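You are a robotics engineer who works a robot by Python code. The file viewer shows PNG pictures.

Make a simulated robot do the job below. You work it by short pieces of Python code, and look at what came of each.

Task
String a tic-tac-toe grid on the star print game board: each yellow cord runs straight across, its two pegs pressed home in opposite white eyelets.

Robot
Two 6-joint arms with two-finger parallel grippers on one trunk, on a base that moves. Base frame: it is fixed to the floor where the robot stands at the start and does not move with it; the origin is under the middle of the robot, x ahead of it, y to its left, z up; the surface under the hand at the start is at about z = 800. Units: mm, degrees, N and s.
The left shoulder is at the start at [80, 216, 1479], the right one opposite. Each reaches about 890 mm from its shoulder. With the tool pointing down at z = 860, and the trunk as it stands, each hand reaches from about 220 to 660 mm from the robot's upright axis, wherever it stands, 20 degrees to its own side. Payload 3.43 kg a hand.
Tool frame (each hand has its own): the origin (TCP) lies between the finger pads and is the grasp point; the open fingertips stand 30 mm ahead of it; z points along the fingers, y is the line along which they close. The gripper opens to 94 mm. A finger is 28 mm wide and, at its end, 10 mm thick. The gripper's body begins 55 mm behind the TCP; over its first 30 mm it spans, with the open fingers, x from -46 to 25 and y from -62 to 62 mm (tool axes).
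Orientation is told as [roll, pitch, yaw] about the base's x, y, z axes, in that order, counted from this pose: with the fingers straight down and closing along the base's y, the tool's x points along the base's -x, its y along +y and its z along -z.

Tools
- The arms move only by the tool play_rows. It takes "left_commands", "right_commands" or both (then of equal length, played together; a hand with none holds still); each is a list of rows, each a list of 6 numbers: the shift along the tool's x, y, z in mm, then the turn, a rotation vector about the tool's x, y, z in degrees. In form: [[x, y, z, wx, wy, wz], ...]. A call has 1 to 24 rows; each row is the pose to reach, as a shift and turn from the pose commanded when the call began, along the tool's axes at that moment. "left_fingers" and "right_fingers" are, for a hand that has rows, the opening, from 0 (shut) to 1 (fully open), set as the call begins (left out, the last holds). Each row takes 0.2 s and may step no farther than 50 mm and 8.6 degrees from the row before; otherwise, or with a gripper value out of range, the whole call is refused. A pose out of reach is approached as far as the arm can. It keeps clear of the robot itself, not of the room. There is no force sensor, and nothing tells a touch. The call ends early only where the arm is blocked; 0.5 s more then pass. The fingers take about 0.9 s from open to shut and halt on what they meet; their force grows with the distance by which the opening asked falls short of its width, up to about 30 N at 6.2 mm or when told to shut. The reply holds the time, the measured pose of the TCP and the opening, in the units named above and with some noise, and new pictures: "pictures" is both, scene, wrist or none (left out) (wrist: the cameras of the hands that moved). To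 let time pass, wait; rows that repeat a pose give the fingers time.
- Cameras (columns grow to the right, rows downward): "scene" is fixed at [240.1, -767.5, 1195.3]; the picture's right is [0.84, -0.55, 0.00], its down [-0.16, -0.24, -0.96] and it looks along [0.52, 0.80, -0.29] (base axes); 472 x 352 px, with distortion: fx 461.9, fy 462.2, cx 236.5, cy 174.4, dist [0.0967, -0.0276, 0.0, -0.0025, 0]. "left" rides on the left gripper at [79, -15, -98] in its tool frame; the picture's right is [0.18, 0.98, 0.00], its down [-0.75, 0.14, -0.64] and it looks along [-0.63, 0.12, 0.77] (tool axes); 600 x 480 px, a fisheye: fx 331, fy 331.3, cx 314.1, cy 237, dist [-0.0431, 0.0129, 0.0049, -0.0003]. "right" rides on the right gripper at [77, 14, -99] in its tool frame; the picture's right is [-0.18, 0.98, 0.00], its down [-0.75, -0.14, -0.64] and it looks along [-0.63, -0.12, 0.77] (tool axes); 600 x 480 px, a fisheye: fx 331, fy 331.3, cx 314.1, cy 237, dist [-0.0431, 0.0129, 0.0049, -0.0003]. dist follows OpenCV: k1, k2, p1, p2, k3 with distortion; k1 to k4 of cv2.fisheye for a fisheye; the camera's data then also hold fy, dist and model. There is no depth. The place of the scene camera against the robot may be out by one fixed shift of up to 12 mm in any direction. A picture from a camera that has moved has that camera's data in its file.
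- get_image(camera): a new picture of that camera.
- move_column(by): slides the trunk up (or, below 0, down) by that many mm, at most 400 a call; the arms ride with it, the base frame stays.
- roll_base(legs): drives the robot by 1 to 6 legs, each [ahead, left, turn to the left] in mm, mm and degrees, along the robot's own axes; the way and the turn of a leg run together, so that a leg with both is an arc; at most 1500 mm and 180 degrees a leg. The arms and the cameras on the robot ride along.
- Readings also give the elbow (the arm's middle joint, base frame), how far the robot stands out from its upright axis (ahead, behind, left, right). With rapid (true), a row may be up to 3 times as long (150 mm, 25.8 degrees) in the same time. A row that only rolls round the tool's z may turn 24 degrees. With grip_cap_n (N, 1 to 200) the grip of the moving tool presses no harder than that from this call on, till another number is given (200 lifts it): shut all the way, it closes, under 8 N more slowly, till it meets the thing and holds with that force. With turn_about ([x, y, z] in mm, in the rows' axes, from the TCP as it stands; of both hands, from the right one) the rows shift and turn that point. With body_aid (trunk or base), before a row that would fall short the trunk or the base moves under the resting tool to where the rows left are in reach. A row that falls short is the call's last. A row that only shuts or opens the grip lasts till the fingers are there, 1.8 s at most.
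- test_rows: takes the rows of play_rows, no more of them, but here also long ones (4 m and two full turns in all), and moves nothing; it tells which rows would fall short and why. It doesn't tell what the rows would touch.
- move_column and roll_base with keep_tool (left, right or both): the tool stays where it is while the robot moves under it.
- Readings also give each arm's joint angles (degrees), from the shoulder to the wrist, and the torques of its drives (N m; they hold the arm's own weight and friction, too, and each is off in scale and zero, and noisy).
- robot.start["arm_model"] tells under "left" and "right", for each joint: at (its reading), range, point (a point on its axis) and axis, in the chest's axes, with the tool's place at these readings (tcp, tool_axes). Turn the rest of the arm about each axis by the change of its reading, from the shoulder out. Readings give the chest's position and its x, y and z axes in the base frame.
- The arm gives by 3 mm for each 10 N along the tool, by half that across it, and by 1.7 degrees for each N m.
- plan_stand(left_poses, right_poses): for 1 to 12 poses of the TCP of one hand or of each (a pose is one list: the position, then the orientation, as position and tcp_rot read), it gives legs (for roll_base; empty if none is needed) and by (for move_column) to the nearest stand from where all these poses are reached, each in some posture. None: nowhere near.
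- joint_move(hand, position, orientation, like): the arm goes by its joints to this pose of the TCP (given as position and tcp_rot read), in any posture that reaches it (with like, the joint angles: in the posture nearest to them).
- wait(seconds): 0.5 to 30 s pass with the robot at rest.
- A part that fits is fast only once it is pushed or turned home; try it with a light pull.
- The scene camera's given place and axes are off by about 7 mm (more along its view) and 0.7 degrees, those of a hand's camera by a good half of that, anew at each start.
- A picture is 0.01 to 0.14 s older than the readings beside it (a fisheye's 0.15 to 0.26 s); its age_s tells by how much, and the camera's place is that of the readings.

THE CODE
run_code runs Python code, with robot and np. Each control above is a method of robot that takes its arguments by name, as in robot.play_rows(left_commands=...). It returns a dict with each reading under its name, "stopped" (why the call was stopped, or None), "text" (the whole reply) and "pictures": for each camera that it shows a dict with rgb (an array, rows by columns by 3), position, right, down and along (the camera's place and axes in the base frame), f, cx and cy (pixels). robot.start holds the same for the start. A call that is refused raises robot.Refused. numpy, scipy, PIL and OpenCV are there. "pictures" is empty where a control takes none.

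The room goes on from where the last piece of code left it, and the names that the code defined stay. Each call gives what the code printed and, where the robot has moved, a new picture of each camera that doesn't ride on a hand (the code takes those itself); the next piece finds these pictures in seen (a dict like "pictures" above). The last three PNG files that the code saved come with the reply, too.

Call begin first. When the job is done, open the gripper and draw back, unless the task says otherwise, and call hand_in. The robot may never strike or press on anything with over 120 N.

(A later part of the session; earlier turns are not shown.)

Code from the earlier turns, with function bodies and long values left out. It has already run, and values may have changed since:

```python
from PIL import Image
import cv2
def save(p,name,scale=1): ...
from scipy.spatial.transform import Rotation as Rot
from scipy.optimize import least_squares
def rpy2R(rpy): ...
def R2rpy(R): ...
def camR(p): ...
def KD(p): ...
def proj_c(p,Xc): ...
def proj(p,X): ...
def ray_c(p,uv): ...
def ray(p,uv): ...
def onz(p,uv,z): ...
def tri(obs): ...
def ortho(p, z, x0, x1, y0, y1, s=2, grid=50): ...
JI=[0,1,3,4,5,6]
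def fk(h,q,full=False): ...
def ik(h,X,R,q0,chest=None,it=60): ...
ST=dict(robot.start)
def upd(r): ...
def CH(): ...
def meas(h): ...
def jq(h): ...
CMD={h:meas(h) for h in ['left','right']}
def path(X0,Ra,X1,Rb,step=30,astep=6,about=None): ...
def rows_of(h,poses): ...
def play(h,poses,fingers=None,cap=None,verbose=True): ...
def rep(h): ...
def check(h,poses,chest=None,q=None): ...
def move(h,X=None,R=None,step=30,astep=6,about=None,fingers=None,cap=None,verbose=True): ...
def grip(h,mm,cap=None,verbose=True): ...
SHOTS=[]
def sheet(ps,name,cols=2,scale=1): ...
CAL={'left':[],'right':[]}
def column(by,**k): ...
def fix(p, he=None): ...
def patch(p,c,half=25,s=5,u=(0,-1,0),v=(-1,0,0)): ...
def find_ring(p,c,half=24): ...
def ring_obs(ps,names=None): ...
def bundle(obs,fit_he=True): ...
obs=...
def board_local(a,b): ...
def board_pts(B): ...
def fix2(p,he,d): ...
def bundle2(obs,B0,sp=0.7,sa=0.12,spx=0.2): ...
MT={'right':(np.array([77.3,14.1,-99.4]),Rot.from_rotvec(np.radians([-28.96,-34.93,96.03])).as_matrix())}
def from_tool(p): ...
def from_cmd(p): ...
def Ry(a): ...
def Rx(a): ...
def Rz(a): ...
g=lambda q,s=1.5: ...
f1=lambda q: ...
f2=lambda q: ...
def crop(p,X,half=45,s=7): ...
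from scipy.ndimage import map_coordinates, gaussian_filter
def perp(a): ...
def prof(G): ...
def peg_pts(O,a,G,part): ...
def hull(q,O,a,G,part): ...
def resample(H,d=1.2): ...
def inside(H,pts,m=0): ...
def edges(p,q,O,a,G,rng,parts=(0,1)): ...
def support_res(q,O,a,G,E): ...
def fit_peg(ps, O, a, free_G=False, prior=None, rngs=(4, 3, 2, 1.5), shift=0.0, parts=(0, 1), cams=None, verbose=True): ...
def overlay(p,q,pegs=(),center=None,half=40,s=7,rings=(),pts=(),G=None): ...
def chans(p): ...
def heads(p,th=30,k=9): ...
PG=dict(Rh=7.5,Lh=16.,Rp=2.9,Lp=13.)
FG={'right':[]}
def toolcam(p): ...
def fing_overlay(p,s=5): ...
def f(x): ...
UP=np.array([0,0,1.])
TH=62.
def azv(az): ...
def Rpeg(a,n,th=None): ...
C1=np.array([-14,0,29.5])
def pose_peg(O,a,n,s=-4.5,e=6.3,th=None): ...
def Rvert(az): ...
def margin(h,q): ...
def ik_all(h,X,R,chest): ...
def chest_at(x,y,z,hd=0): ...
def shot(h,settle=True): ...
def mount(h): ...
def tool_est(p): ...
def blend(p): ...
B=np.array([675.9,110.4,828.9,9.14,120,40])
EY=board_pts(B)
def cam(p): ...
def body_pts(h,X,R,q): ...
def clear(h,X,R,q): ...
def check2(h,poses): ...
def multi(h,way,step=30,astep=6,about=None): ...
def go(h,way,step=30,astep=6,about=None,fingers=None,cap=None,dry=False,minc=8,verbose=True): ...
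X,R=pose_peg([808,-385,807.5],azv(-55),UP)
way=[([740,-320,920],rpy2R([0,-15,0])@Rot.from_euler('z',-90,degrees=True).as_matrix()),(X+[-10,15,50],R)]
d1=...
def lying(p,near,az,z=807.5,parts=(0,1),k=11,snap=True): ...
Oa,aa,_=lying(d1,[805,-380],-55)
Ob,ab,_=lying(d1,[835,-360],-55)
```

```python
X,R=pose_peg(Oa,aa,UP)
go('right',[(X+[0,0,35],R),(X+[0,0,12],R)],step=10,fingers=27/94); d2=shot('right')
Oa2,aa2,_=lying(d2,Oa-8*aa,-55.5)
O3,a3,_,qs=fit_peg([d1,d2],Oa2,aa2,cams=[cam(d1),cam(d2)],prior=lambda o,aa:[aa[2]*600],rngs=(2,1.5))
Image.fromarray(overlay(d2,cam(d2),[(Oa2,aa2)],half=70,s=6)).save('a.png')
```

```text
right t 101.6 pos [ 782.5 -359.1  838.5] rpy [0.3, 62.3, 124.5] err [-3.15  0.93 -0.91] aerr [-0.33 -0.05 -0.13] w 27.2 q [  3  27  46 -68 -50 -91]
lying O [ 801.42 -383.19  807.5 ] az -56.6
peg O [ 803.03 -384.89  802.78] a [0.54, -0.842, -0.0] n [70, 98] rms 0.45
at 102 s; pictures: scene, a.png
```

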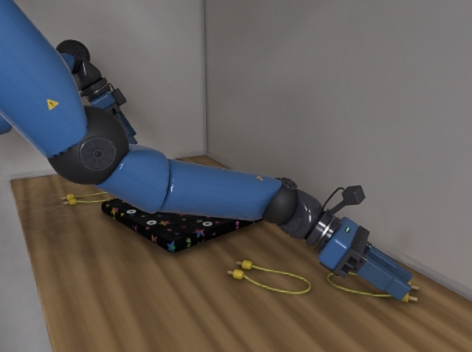

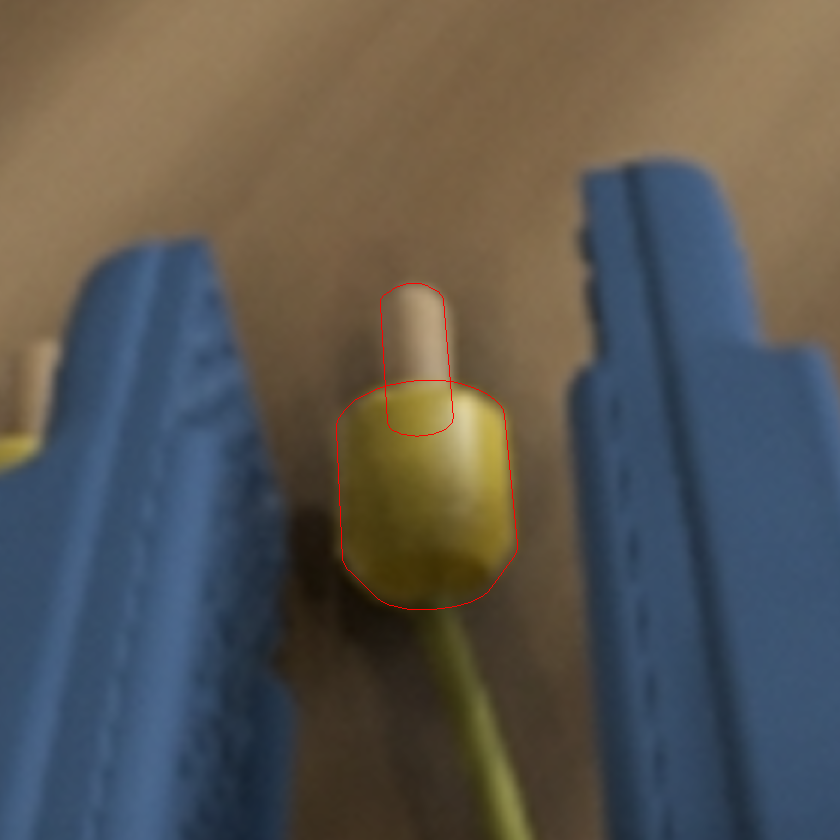

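```python
def flow(p0,p1,uv,half=22):
    x,y=int(round(uv[0])),int(round(uv[1])); G=lambda p:cv2.GaussianBlur(p['rgb'].astype(np.float32).mean(2),(0,0),0.8)
    a=G(p0)[y-half:y+half+1,x-half//2-4:x+half//2+5]; M=np.array([[1,0,x-half//2-4],[0,1,y-half]],np.float32)
    m=cv2.matchTemplate(G(p1)[max(y-half-25,0):y+half+26,x-half//2-14:x+half//2+15],a,cv2.TM_CCOEFF_NORMED); j,i=np.unravel_index(m.argmax(),m.shape); M[0,2]+=i-10; M[1,2]+=j-(y-half-max(y-half-25,0))
    _,M=cv2.findTransformECC(a,G(p1),M,cv2.MOTION_TRANSLATION,(3,60,1e-5),None,1)
    return M[:,2]-[x-half//2-4,y-half]
Xt,Rt=tool_est(d2); X,R=pose_peg(Oa2,aa,UP); print('tool est - cmd',Xt-CMD['right'][0])
off=(CMD['right'][0]-Xt)*[1,1,0]
Xg=X+off; log=[]
go('right',[(Xg+[0,0,4],R)],step=4); prev=shot('right')
for dz in (3,2,1,0,-1,-2):
    go('right',[(Xg+[0,0,dz],R)],verbose=False,minc=5); p=shot('right'); uv=proj(cam(p),Oa2-3*aa)
    print(dz,'flow',flow(prev,p,uv),'est err',tool_est(p)[0]-CMD['right'][0],'C1 z %.1f'%(tool_est(p)[0]+tool_est(p)[1]@C1)[2],ST['right_joint torques']); prev=p; log.append(p)
Image.fromarray(overlay(p,cam(p),[(Oa2,aa2)],half=70,s=6)).save('a.png')
```

```text
tool est - cmd [-3.67 -0.43 -0.  ]
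right t 103.0 pos [ 787.1 -360.3  830.6] rpy [0.4, 62.1, 124.6] err [-2.56 -0.1  -0.81] aerr [-0.19  0.1  -0.12] w 27.2 q [  3  29  40 -70 -49 -87]
3 flow [ 0.71 -0.64] est err [-2.49 -0.39  0.07] C1 z 804.3 [-0.13, 17.61, 0.69, 7.46, -0.52, 0.01, 0.24]
2 flow [ 0.48 -0.58] est err [-2.24 -0.08  0.67] C1 z 803.9 [-0.34, 17.3, 1.17, 7.38, -0.54, -0.12, 0.22]
1 flow [ 0.53 -0.38] est err [-2.2  -0.44  1.62] C1 z 803.9 [-0.43, 17.13, 0.71, 7.43, -0.54, -0.01, 0.26]
0 flow [ 0.  -1.3] est err [-2.14 -0.47  1.29] C1 z 802.6 [-0.11, 16.68, 1.29, 7.62, -0.53, -0.05, 0.26]
-1 flow [ 0.17 -0.82] est err [-0.07 -0.76 -0.34] C1 z 799.9 [-0.44, 16.62, 0.73, 7.59, -0.53, -0.13, 0.28]
-2 flow [-0.92 -1.08] est err [-1.78  0.14  1.3 ] C1 z 800.6 [-1.06, 15.42, 0.71, 6.31, -0.25, -0.04, 0.25]
at 110 s; pictures: scene, a.png
```

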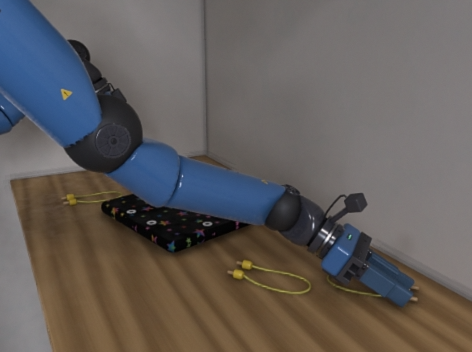

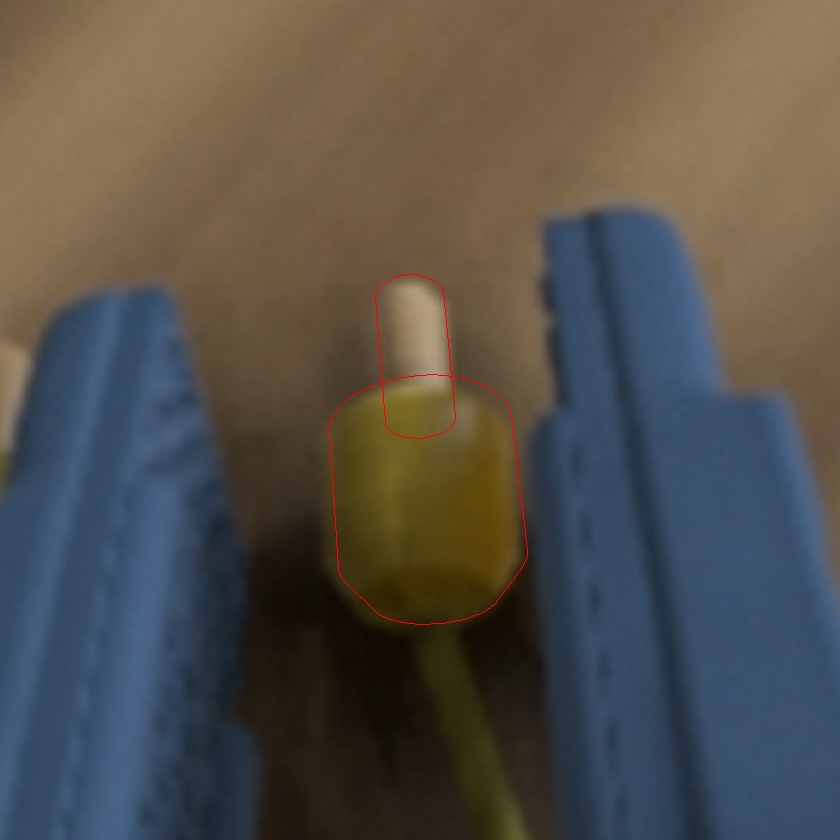

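```python
def s_of(p,O,a):
    Xt,Rt=tool_est(p); c=Xt+Rt@C1; e=O[2]-c[2]; o=Rt.T@(O-Xt)
    s=(c-O)@a+e/np.tan(np.radians(TH)); print('peg in tool',o,'e %.1f s %.1f'%(e,s)); return s,o
Oa3,aa3,_=lying(p,Oa-8*aa,-55.5); s_of(p,Oa3,aa3)
go('right',[(Xg+[0,0,-0.8],R)],minc=5)
grip('right',0,cap=25); d3=shot('right'); print(ST['right_width'],ST['right_joint torques'])
go('right',[(Xg+[0,0,25],R)],step=8,minc=5); d4=shot('right'); print(ST['right_width'])
sheet([crop(x,[322,200],60,6)[0] for x in (d3,d4)],'a.png')
```

```text
lying O [ 801.23 -382.24  807.5 ] az -56.2
peg in tool [-5.02  1.4  31.81] e 6.9 s -2.6
right t 110.0 pos [ 785.8 -360.1  825.6] rpy [0.4, 62.2, 124.6] err [-3.86  0.1  -1.01] aerr [-0.27  0.04 -0.12] w 27.2 q [  3  30  38 -72 -48 -85]
right t 111.1 pos [ 788.1 -359.8  825.9] rpy [0.5, 62.2, 124.7] err [-1.56  0.4  -0.71] aerr [-0.3   0.08 -0.1 ] w 13.3 q [  3  30  38 -72 -48 -85]
13.3 [-0.57, 16.75, 0.99, 7.5, -0.55, -0.03, 0.27]
right t 112.8 pos [ 787.8 -361.2  853.9] rpy [0.5, 62.2, 124.7] err [-1.86 -1.    1.49] aerr [-0.3   0.08 -0.1 ] w 13.3 q [  3  27  49 -66 -51 -94]
13.3
at 113 s; pictures: scene, a.png
```

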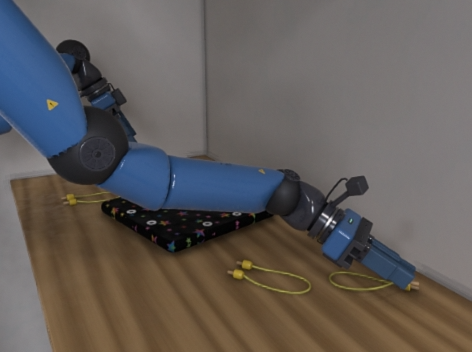

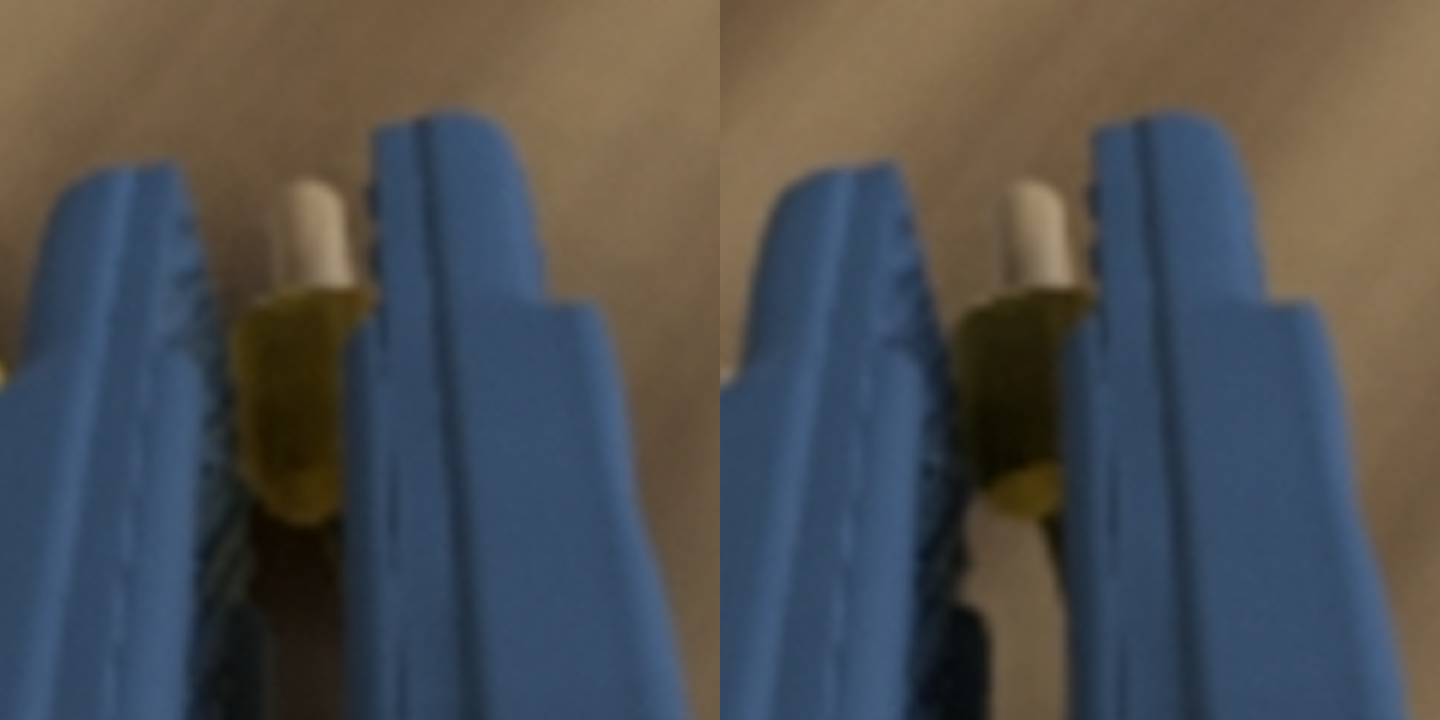

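```python
a_t0=np.array([np.cos(np.radians(TH)),0,np.sin(np.radians(TH))]); n_t0=np.array([np.sin(np.radians(TH)),0,-np.cos(np.radians(TH))])
def o_from(s,e): return C1-(s-e/np.tan(np.radians(TH)))*a_t0+e*n_t0
HOLD={'right':(o_from(-3.0,6.7),a_t0)}
print(HOLD)
def pose_hold(h,O,lean):
    # tool pose that puts the held peg's shoulder at O, pin down, camera side towards azimuth lean
    o,a=HOLD[h]; n=np.cross([0,1,0],a); n/=np.linalg.norm(n); At=np.stack([a,n,np.cross(a,n)],1); nw=azv(lean); Aw=np.stack([-UP,nw,np.cross(-UP,nw)],1)
    R=Aw@At.T; return np.array(O)-R@o,R
print(R2rpy(pose_hold('right',EY['R2'],180)[1]))
Xc,Rc=CMD['right']
way=[(Xc+[-15,20,35],Rc),pose_hold('right',[745,-260,880],235),pose_hold('right',EY['R2']+[0,0,45],225)]
if go('right',way,dry=True,about=HOLD['right'][0]): go('right',way,about=HOLD['right'][0],step=22); e1=shot('right'); save(e1,'a.png',2)
```

```text
{'right': (array([-5.  ,  0.  , 32.15]), array([0.47, 0.  , 0.88]))}
[ -0. -28.  -0.]
right {'q': [-13, 20, 85, 15, -80, -32], 'err': 0.0, 'margin': 22.0, 'jump': 8, 'table': 55, 'board': 103, 'wall': 84, 'side': 526}
right t 121.2 pos [719.1 -15.9 899.4] rpy [0.1, -28.0, 45.0] err [-1.56 -0.38 -0.54] aerr [0.06 0.06 0.05] w 13.3 q [-13  19  85  15 -80 -32]
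at 122 s; pictures: scene, a.png
```

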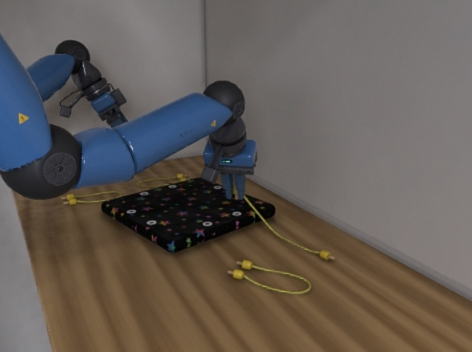

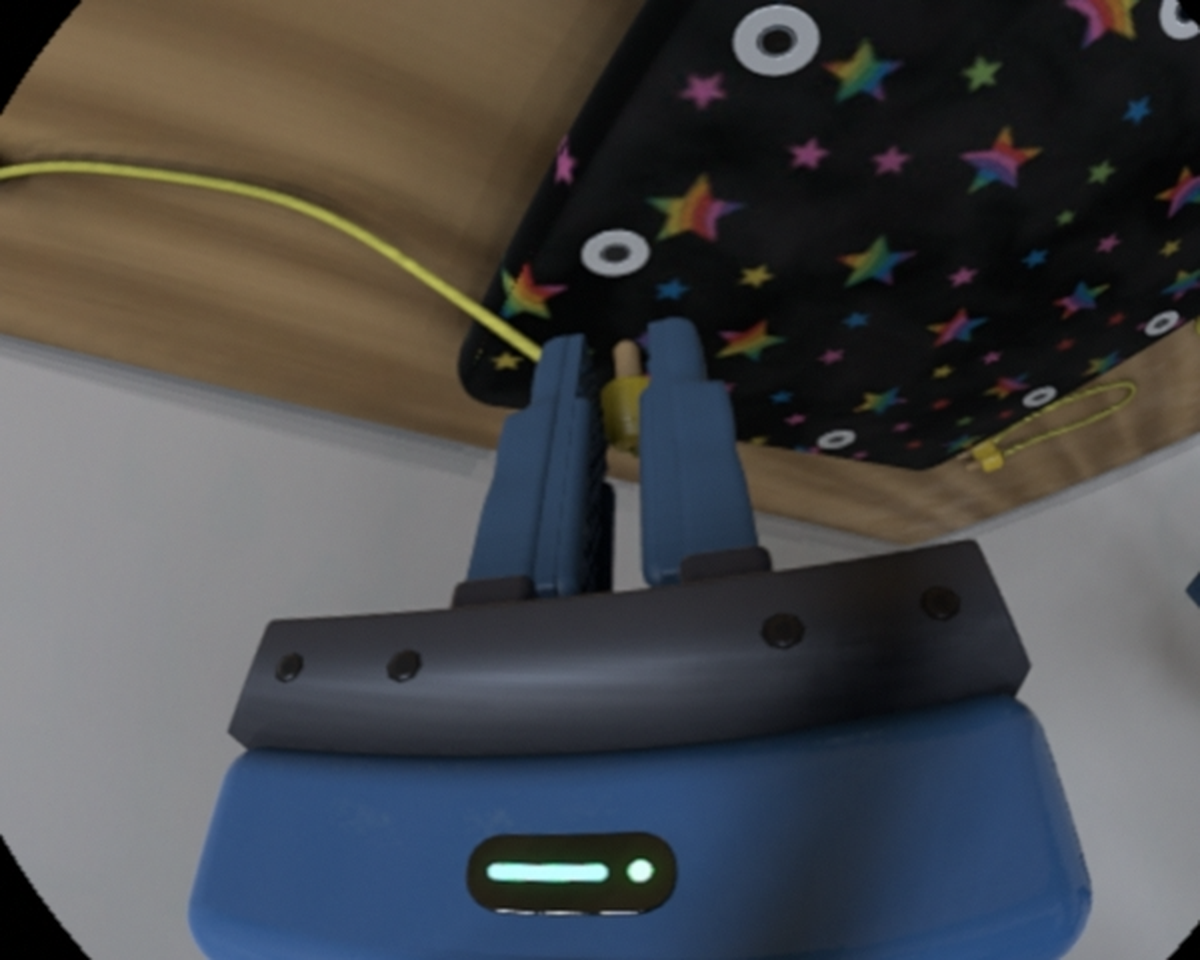

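```python
def pose_look(P,frm,tilt=35,d=75,dz=58):
    R=Rpeg(-UP,azv(frm),90-tilt); return np.array(P)+d*azv(frm)+[0,0,dz],R
way=[pose_look(EY['R2'],112,30,d=130,dz=80),pose_look(EY['R2'],112,33,d=80,dz=58)]
go('left',way,dry=True); go('left',way)
go('right',[pose_hold('right',EY['R2']+[0,0,18],225)],step=10)
e2=shot('right'); o2=shot('left',False)
def held(h,p):
    Xt,Rt=tool_est(p); return Xt+Rt@HOLD[h][0],Rt@HOLD[h][1]
pg=held('right',e2); print(pg,EY['R2'])
sheet([overlay(x,cam(x),[pg],center=EY['R2']+[0,0,12],half=45,s=9,rings=[EY['R2']]) for x in (e2,o2)],'a.png'); save(o2,'b.png',1.5)
```

```text
left {'q': [-8, 20, 80, 28, -83, -59], 'err': 0.0, 'margin': 19.6, 'jump': 5, 'table': 101, 'board': 72, 'wall': 165, 'side': 169}
left t 124.6 pos [705.4  72.3 888.3] rpy [-0.1, -32.9, -68.0] err [ 0.91 -0.15  1.4 ] aerr [ 0.06  0.12 -0.05] w 93.9 q [ -8  20  80  28 -83 -59]
right t 125.5 pos [717.4 -15.1 873.5] rpy [0.1, -28.2, 45.1] err [-3.26  0.42  0.56] aerr [ 0.2  -0.08  0.15] w 13.3 q [-13  19  81  15 -76 -33]
(array([731.81,  -1.44, 848.57]), array([ 0.,  0., -1.])) [734.45  -1.72 828.9 ]
at 126 s; pictures: scene, a.png, b.png
```

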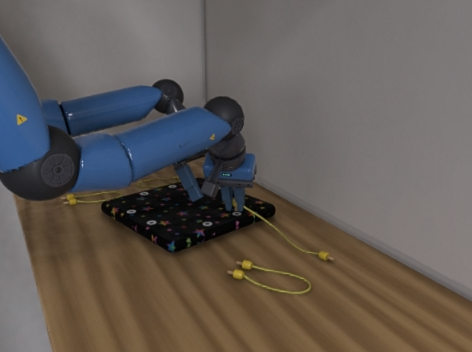

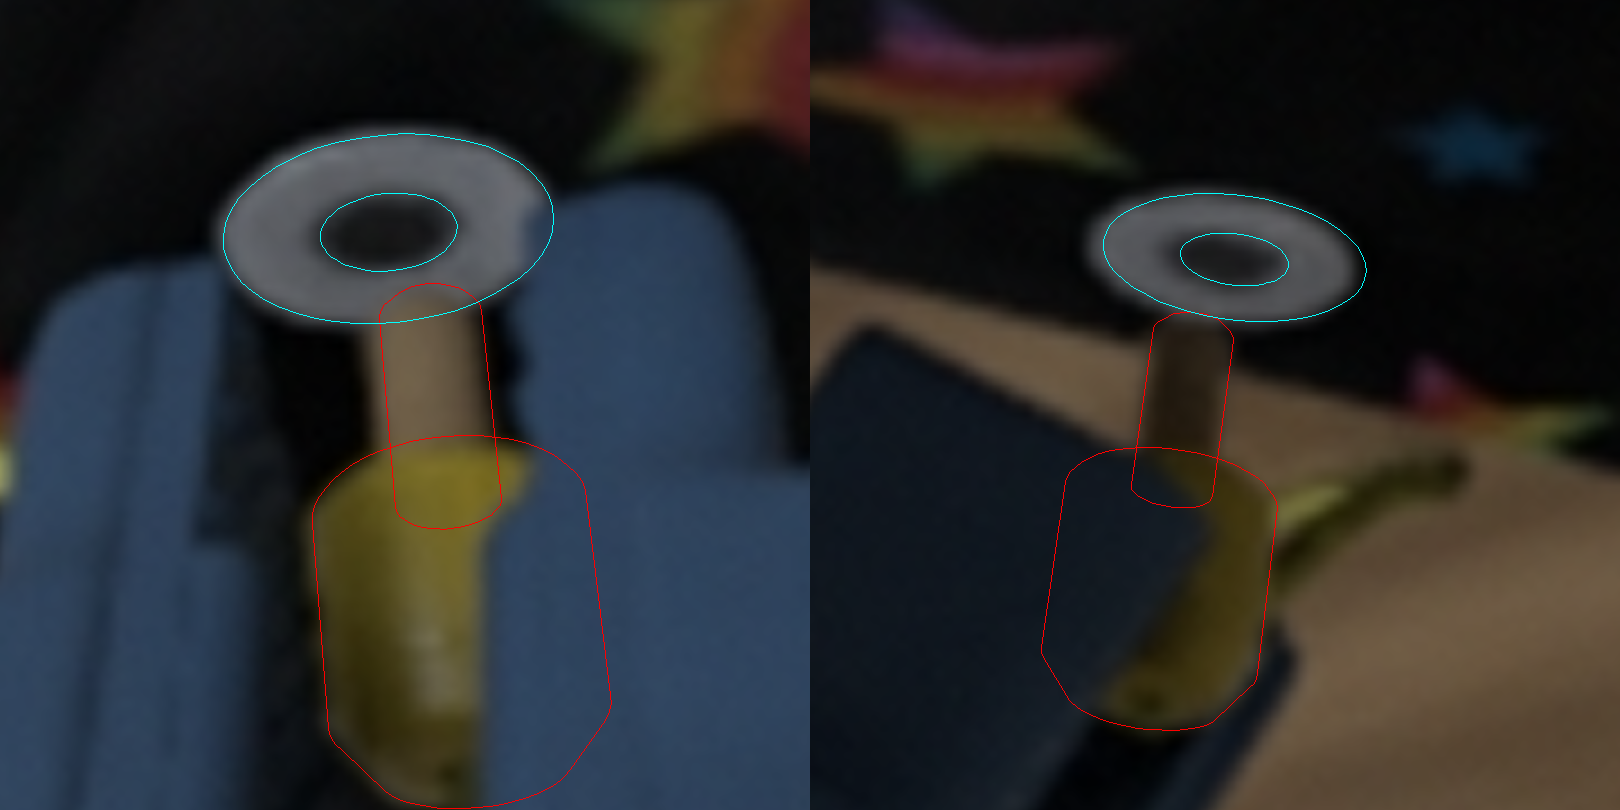

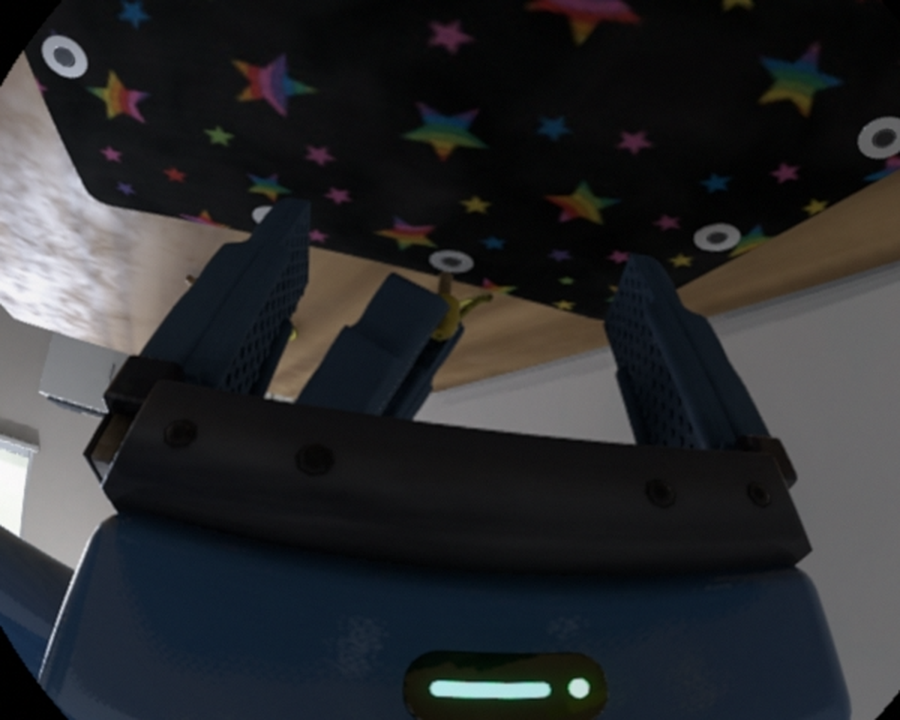

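```python
def shq(q,d): q=dict(q); q['cx']=q['cx']+d[0]; q['cy']=q['cy']+d[1]; return q
def lock_ring(p,c,R=10.0,q=None,rngs=(5,3,2,1.5)):
    q=q or cam(p); gch=gaussian_filter(p['rgb'].astype(float).min(2),0.5); ph=np.linspace(0,2*np.pi,72,endpoint=False); D=np.c_[np.cos(ph),np.sin(ph),0*ph]; tot=np.zeros(2)
    im=p['rgb'].astype(float)
    for rng in rngs:
        Pp=proj(q,c+R*D); T=np.roll(Pp,-1,0)-np.roll(Pp,1,0); T/=np.linalg.norm(T,axis=1)[:,None]; N=np.c_[T[:,1],-T[:,0]]
        if ((Pp-Pp.mean(0))*N).sum()<0: N=-N
        t=np.arange(-rng-0.5,rng+0.51,0.25); A=[];b=[];gs=[]
        for pt,n in zip(Pp,N):
            xy=pt+t[:,None]*n; v=map_coordinates(gch,[xy[:,1],xy[:,0]],order=3,prefilter=False,mode='nearest'); gr=-(v[4:]-v[:-4]); i=np.argmax(gr)
            if not 0<i<len(gr)-1: continue
            den=gr[i-1]-2*gr[i]+gr[i+1]; o=t[i+2]+0.25*(0.5*(gr[i-1]-gr[i+1])/den if den<0 else 0)
            pi_=pt+(o-2)*n; col=im[int(round(pi_[1])),int(round(pi_[0]))]
            if (col.max()-col.min())/(col.max()+1)>0.22: continue
            A.append(np.r_[n,1]); b.append(o); gs.append(gr[i])
        A,b,gs=np.array(A),np.array(b),np.array(gs); k=gs>0.65*np.percentile(gs,80); A,b=A[k],b[k]
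        s=least_squares(lambda x:np.r_[A@x-b,x[2]*1.5],np.zeros(3),loss='soft_l1',f_scale=0.2); q=shq(q,s.x[:2]); tot+=s.x[:2]
    return q,tot,len(b)
def pin_edges(p,q,O,a,rng,zmin=None):
    Hp=hull(q,O,a,PG,1); Hh=hull(q,O,a,PG,0); Pp,N=resample(Hp,0.8); keep=~inside(Hh,Pp,1.5); out=[]
    if '_sm' not in p: p['_sm']=[gaussian_filter(p['rgb'][...,k].astype(float),0.5) for k in range(3)]
    t=np.arange(-rng-0.5,rng+0.51,0.25)
    for pt,n in zip(Pp[keep],N[keep]):
        xy=pt+t[:,None]*n; v=np.stack([map_coordinates(c,[xy[:,1],xy[:,0]],order=3,prefilter=False,mode='nearest') for c in p['_sm']],1)
        gr=np.linalg.norm(v[4:]-v[:-4],axis=1); i=np.argmax(gr)
        if 0<i<len(gr)-1 and gr[i]>6:
            den=gr[i-1]-2*gr[i]+gr[i+1]; o=0.5*(gr[i-1]-gr[i+1])/den if den<0 else 0
            out.append((1,pt+(t[i+2]+o*0.25)*n,n,min(gr[i]/20,1)))
    return out
def fit_pin(ps,qs,O,a,rngs=(4,3,2,1.5),asd=3):
    O=np.array(O,float); a0_=a.copy(); u,v=perp(a0_); x=np.zeros(5); tip0=O+PG['Lp']*a
    def un(x):
        aa=a0_+np.radians(x[3])*u+np.radians(x[4])*v; aa/=np.linalg.norm(aa); return tip0+x[:3]-PG['Lp']*aa,aa
    for rng in rngs:
        Es=[pin_edges(p,q,*un(x),rng) for p,q in zip(ps,qs)]
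        f=lambda x:np.concatenate([support_res(q,*un(x),PG,E) for q,E in zip(qs,Es)]+[x[3:]/asd,x[:3]*0.05])
        x=least_squares(f,x,loss='soft_l1',f_scale=0.3).x
    return un(x)
def show(p,q,pegs,c,rings=(),half=42,s=9):
    p2=dict(p); im=p['rgb'].astype(float); uv=proj(q,c).astype(int); roi=im[max(uv[1]-half,0):uv[1]+half,max(uv[0]-half,0):uv[0]+half]
    p2['rgb']=(255*np.clip(im/max(np.percentile(roi,99.7),60),0,1)**0.75).astype(np.uint8)
    return np.ascontiguousarray(overlay(p2,q,pegs,center=c,half=half,s=s,rings=rings)[::-1,::-1])
OTHER={'left':'right','right':'left'}
def align(h,k,ps=None,init=(0,0,0),name='a.png',fit=True):
    ps=ps or [shot(h),shot(OTHER[h],False)]; qs=[]
    for p in ps:
        q,d,n=lock_ring(p,EY[k]); qs.append(q); print(' ring shift',d,n)
    O,a=held(h,ps[0]); O=O+init
    if fit: O,a=fit_pin(ps,qs,O,a)
    tip=O+PG['Lp']*a-EY[k]; print('tip rel. eyelet',tip,'axis',np.round(a,3).tolist(),'tilt %.1f'%np.degrees(np.arccos(-a[2])),'model tip',held(h,ps[0])[0]+13*held(h,ps[0])[1]-EY[k])
    sheet([show(p,q,[(O,a)],EY[k]+[0,0,10],[EY[k]]) for p,q in zip(ps,qs)],name,cols=len(ps)); return tip,a,ps
tip,a_,_=align('right','R2',[e2,o2])
```

```text
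ring shift [-0.22 -0.1 ] 54
 ring shift [-1.42  0.04] 72
tip rel. eyelet [-1.85  0.98  4.21] axis [-0.033, 0.08, -0.996] tilt 4.9 model tip [-2.64  0.32  6.67]
at 126 s; pictures: a.png
```

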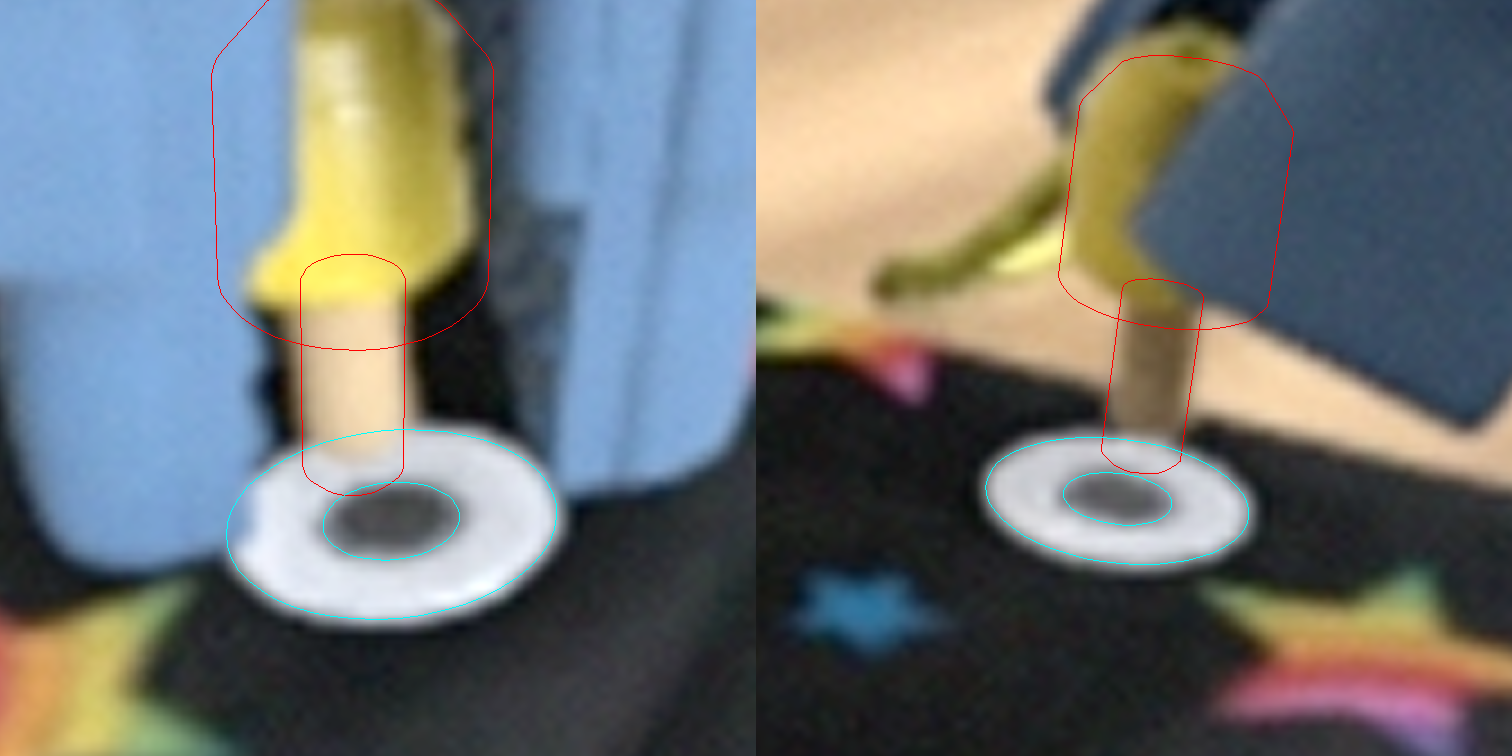

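```python
PG['Rp']=3.15
def pin_edges(p,q,O,a,rng,ringc=None):
    Hp=hull(q,O,a,PG,1); Hh=hull(q,O,a,PG,0); Pp,N=resample(Hp,0.8); keep=~inside(Hh,Pp,1.5); out=[]
    if '_sm' not in p: p['_sm']=[gaussian_filter(p['rgb'][...,k].astype(float),0.5) for k in range(3)]
    t=np.arange(-rng-0.5,rng+0.51,0.25)
    for pt,n in zip(Pp[keep],N[keep]):
        xy=pt+t[:,None]*n; v=np.stack([map_coordinates(c,[xy[:,1],xy[:,0]],order=3,prefilter=False,mode='nearest') for c in p['_sm']],1)
        d=v[4:]-v[:-4]; gr=np.linalg.norm(d,axis=1)
        pk=[i for i in range(1,len(gr)-1) if gr[i]>=gr[i-1] and gr[i]>gr[i+1] and gr[i]>5]
        ok=[]
        for i in pk:   # the inner side must be wood-coloured
            xi=pt+(t[i+2]-1.5)*n; c=np.array([map_coordinates(cc,[[xi[1]],[xi[0]]],order=1)[0] for cc in p['_sm']])
            if c[0]>1.15*c[2] and c[0]>1.05*c[1]: ok.append(i)
        if not ok: continue
        i=max(ok,key=lambda i:gr[i]*np.exp(-(t[i+2]/2.5)**2))
        den=gr[i-1]-2*gr[i]+gr[i+1]; o=0.5*(gr[i-1]-gr[i+1])/den if den<0 else 0
        out.append((1,pt+(t[i+2]+o*0.25)*n,n,min(gr[i]/15,1)))
    return out
def fit_pin(ps,qs,O,a,rngs=(3,2.5,2,1.5),asd=1.5):
    O=np.array(O,float); a0_=a.copy(); u,v=perp(a0_); x=np.zeros(5); tip0=O+PG['Lp']*a
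    def un(x):
        aa=a0_+np.radians(x[3])*u+np.radians(x[4])*v; aa/=np.linalg.norm(aa); return tip0+x[:3]-PG['Lp']*aa,aa
    for rng in rngs:
        Es=[pin_edges(p,q,*un(x),rng) for p,q in zip(ps,qs)]
        f=lambda x:np.concatenate([support_res(q,*un(x),PG,E) for q,E in zip(qs,Es)]+[x[3:]/asd,x[:3]*0.2])
        x=least_squares(f,x,loss='soft_l1',f_scale=0.3).x
    return un(x)
tip,a_,_=align('right','R2',[e2,o2])
```

```text
ring shift [-0.22 -0.1 ] 54
 ring shift [-1.42  0.04] 72
tip rel. eyelet [-1.73  0.43  6.9 ] axis [0.002, 0.003, -1.0] tilt 0.2 model tip [-2.64  0.32  6.67]
at 126 s; pictures: a.png
```

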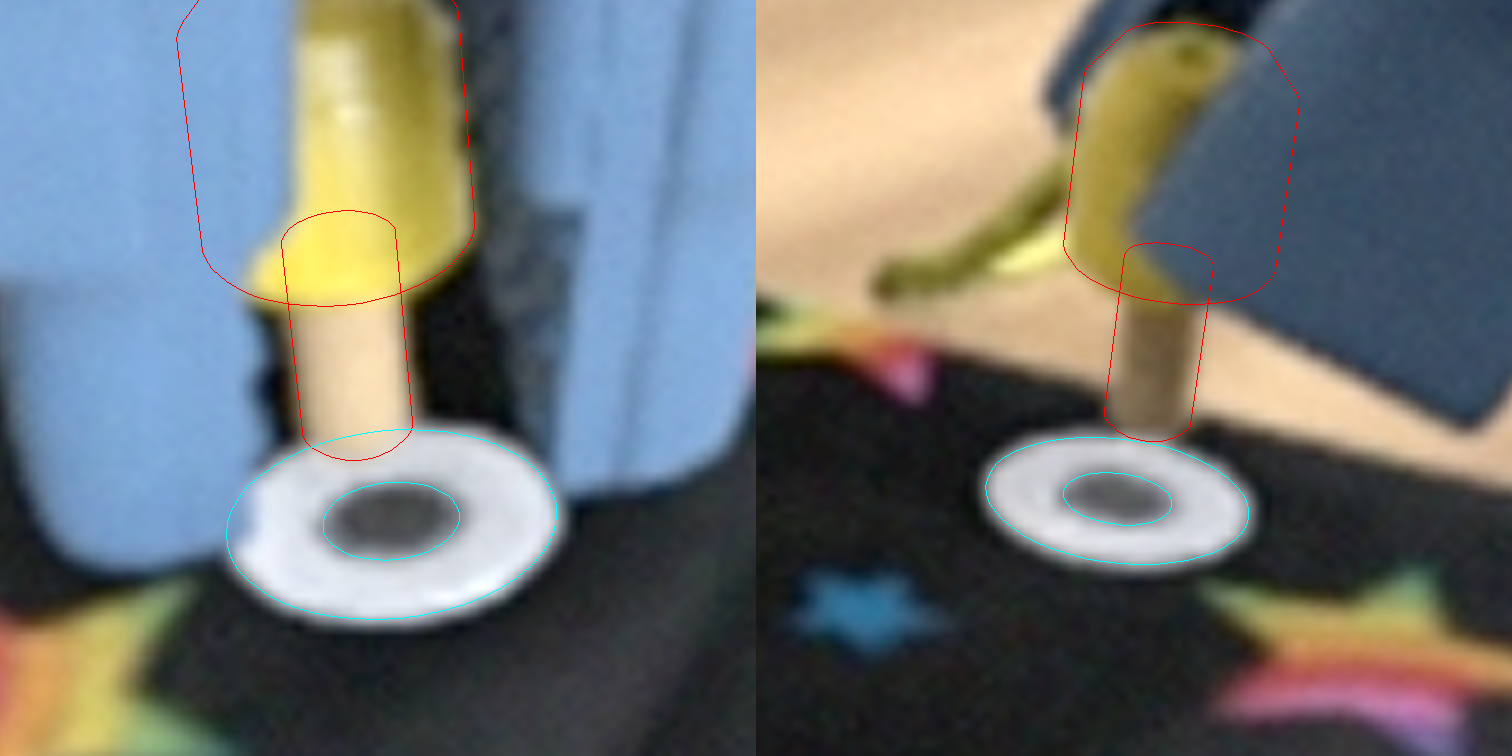

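```python
def tq(h,n=1):
    t=[np.array(ST[h+'_joint torques'])]
    for _ in range(n-1): upd(robot.wait(seconds=0.5)); t.append(np.array(ST[h+'_joint torques']))
    return np.mean(t,0)[JI]
def force(h,t0,pt=(0,0,30),n=1):
    t=tq(h,n); x,r,pts,axs=fk(h,jq(h),True); P_=x+r@np.array(pt,float); J=np.cross(axs,P_-pts)/1000
    w=1/np.array([0.25,0.4,0.25,0.06,0.06,0.05]); return -np.linalg.lstsq(J*w[:,None],(t-t0)*w,rcond=None)[0]   # force on the hand
def nudge(h,d,**k): return go(h,[(CMD[h][0]+np.array(d,float),CMD[h][1])],verbose=False,**k)
nudge('right',[-tip[0],-tip[1],2.5-tip[2]]); tip,a_,ps=align('right','R2')
```

```text
ring shift [0.22 0.8 ] 39
 ring shift [-1.46  0.08] 63
tip rel. eyelet [ 0.58 -0.56  2.3 ] axis [-0.0, 0.0, -1.0] tilt 0.0 model tip [0.56 0.11 1.9 ]
at 130 s; pictures: scene, a.png
```

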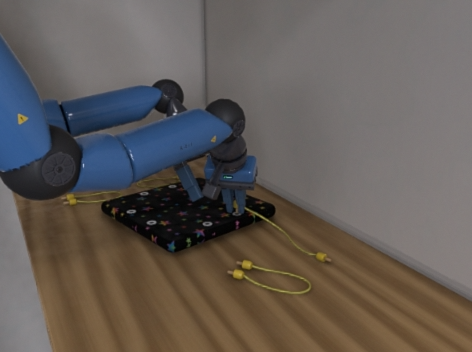

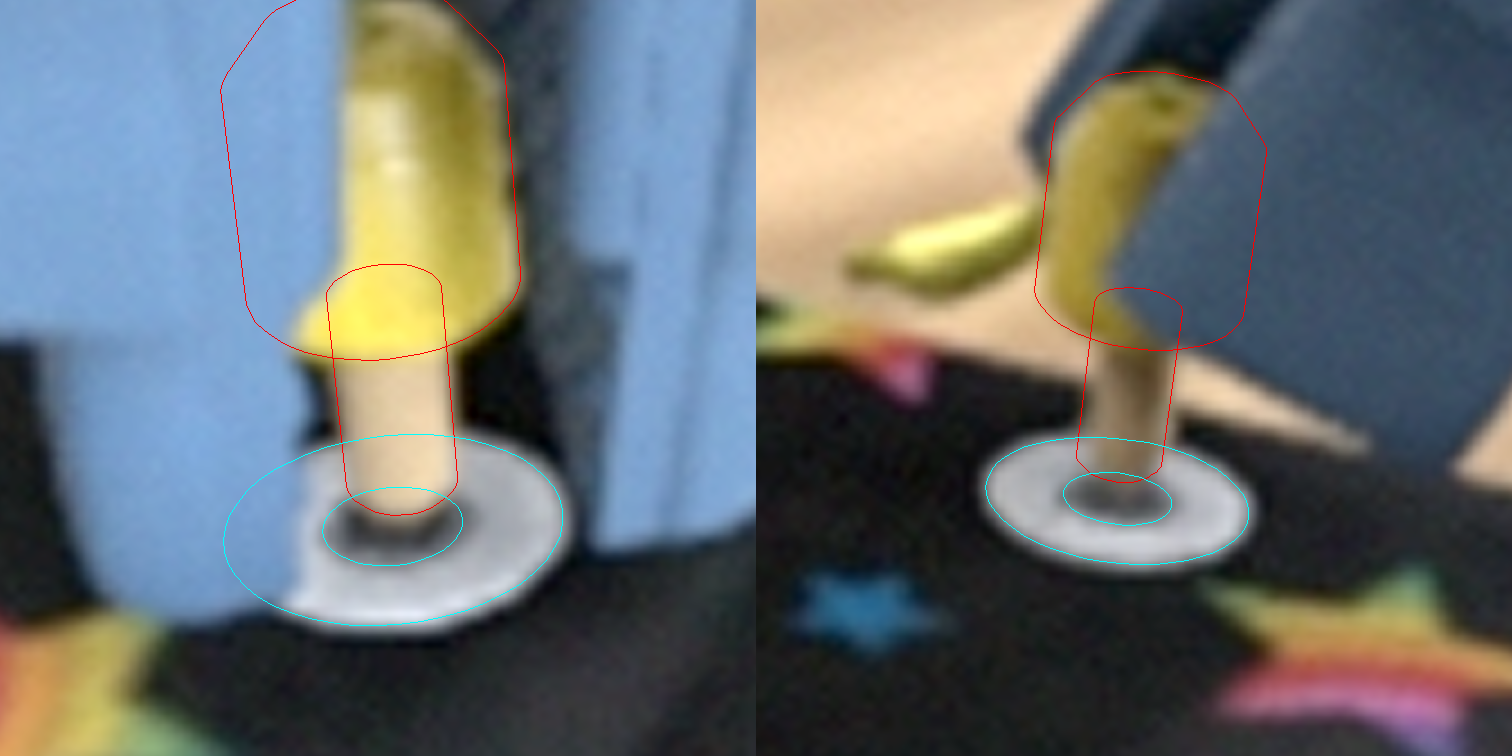

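```python
nudge('right',[-0.3,0.3,-1]); t0=tq('right',3); z=tip[2]-1; ims=[]
for i in range(5):
    nudge('right',[0,0,-1.5]); z-=1.5; F=force('right',t0,n=2); print('tip z %.1f'%z,'F',F,'err',meas('right')[0]-CMD['right'][0],ST['right_width'])
    o=shot('left',False); ims.append(show(o,lock_ring(o,EY['R2'])[0],[],EY['R2']+[0,0,10],half=35,s=7))
    if F[2]>4: break
e=shot('right',False); ims.append(show(e,cam(e),[],EY['R2']+[0,0,10],half=35,s=7))
sheet(ims,'a.png',cols=3)
```

```text
tip z -0.2 F [ 0.25 -0.11 -0.34] err [-1.09 -1.35  0.77] 13.3
tip z -1.7 F [-1.35  0.88  0.77] err [-1.69 -0.95  0.77] 13.3
tip z -3.2 F [-0.38  1.83  2.82] err [-1.59 -0.65  2.47] 13.3
tip z -4.7 F [0.85 2.11 2.63] err [-2.89  0.05  1.97] 13.3
tip z -6.2 F [-1.25  2.15  2.32] err [-1.99 -0.95  1.47] 13.3
at 136 s; pictures: scene, a.png
```

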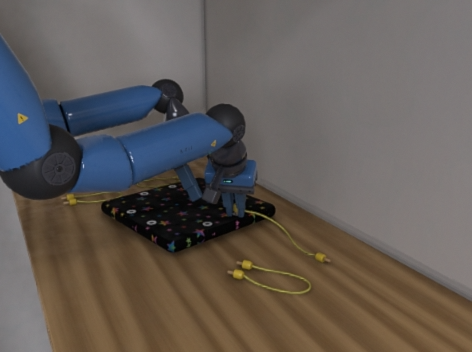

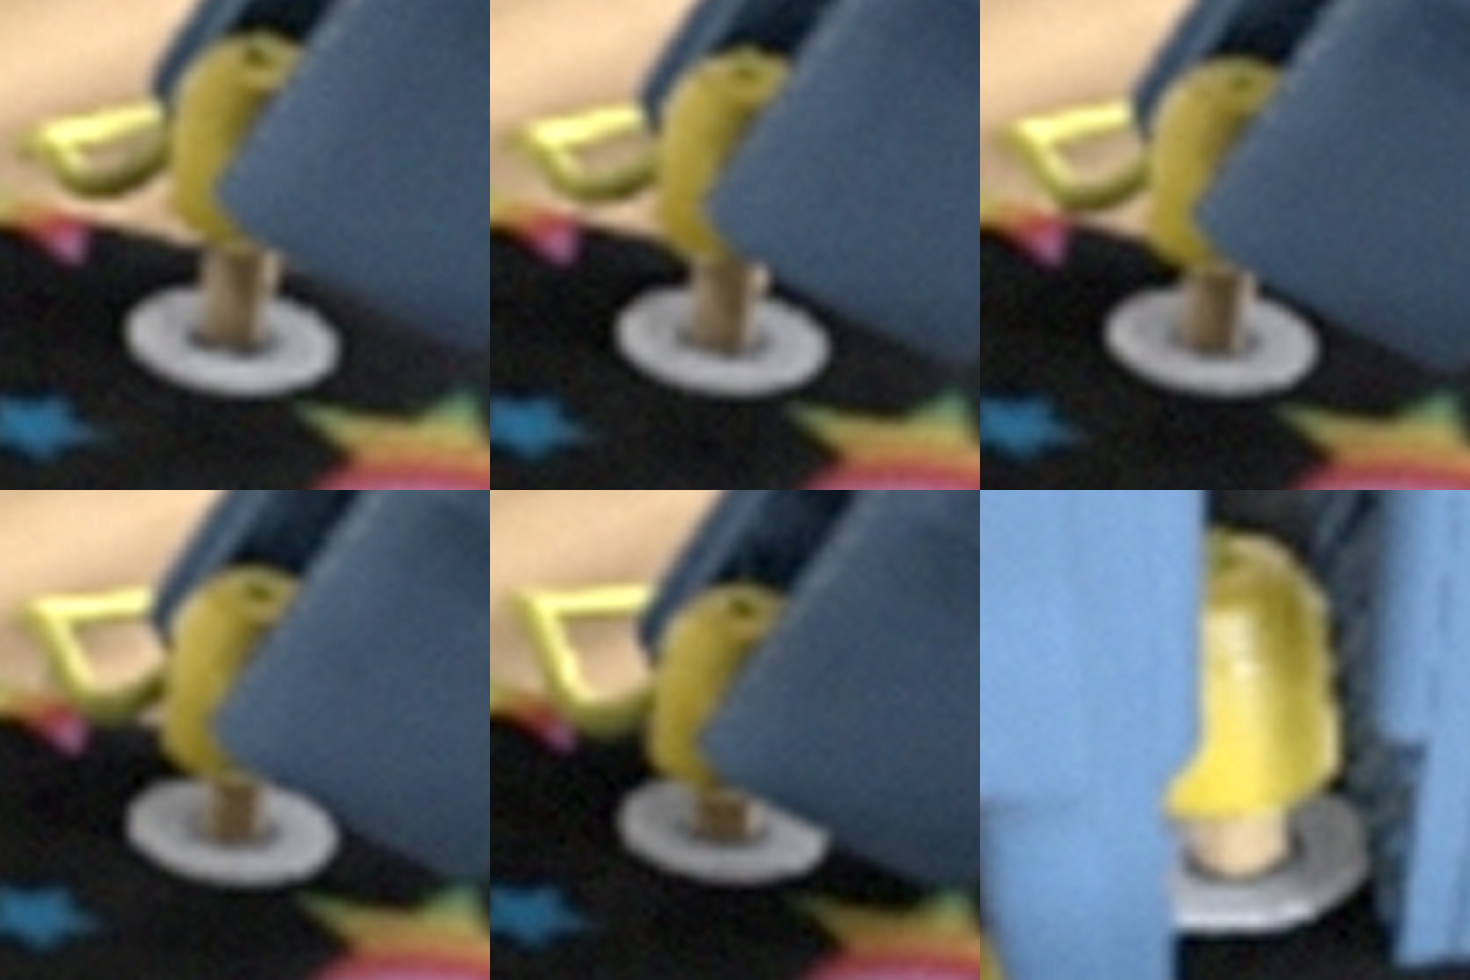

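```python
ims=[]
for i in range(4):
    nudge('right',[0,0,-1.2]); z-=1.2; F=force('right',t0,n=2); print('tip z %.1f'%z,'F',F,'err',meas('right')[0]-CMD['right'][0],ST['right_width'])
    o=shot('left',False); ims.append(show(o,lock_ring(o,EY['R2'])[0],[],EY['R2']+[0,0,10],half=45,s=6))
    if F[2]>5: break
sheet(ims,'a.png',cols=2)
```

```text
tip z -7.4 F [-1.26  0.37  4.13] err [-2.09 -0.95  2.67] 13.3
tip z -8.6 F [-1.85 -0.23  7.66] err [-2.19 -0.95  3.77] 13.3
at 138 s; pictures: scene, a.png
```

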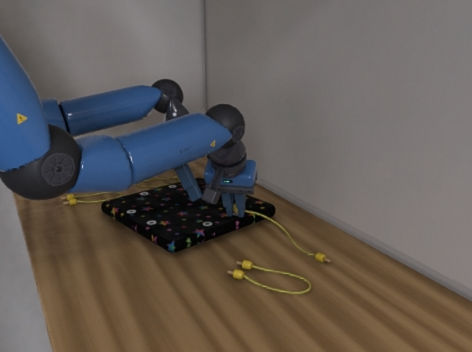

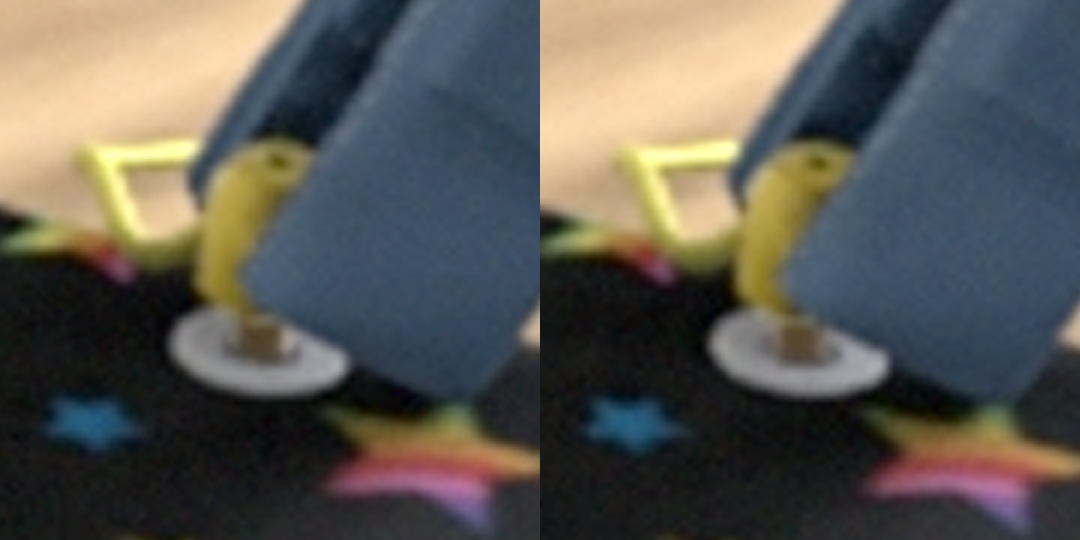

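```python
nudge('right',[0,0,2.0]); print(force('right',t0,n=2))
grip('right',27); o=shot('left'); ims=[show(o,lock_ring(o,EY['R2'])[0],[],EY['R2']+[0,0,10],half=45,s=8)]
nudge('right',[-4,-4,35],step=10); o=shot('left'); e=shot('right',False)
ims+=[show(x,lock_ring(x,EY['R2'])[0],[],EY['R2']+[0,0,10],half=45,s=8) for x in (o,e)]
sheet(ims,'a.png',cols=3)
```

```text
[-0.    1.78  3.53]
right t 139.7 pos [720.5 -17.1 860.4] rpy [-0.1, -27.9, 44.9] err [-1.59 -1.45  0.77] aerr [-0.13  0.01 -0.15] w 27.4 q [-12  19  78  15 -74 -34]
at 142 s; pictures: scene
```

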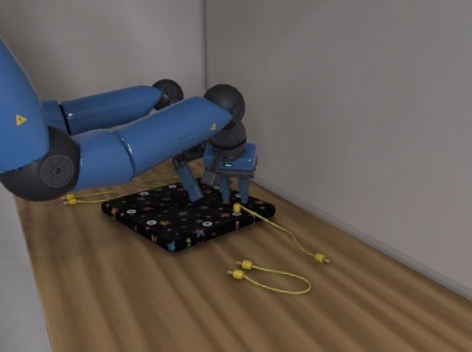

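```python
sheet(ims,'b.png',cols=3,scale=0.75)
```

```text
at 142 s; pictures: b.png
```

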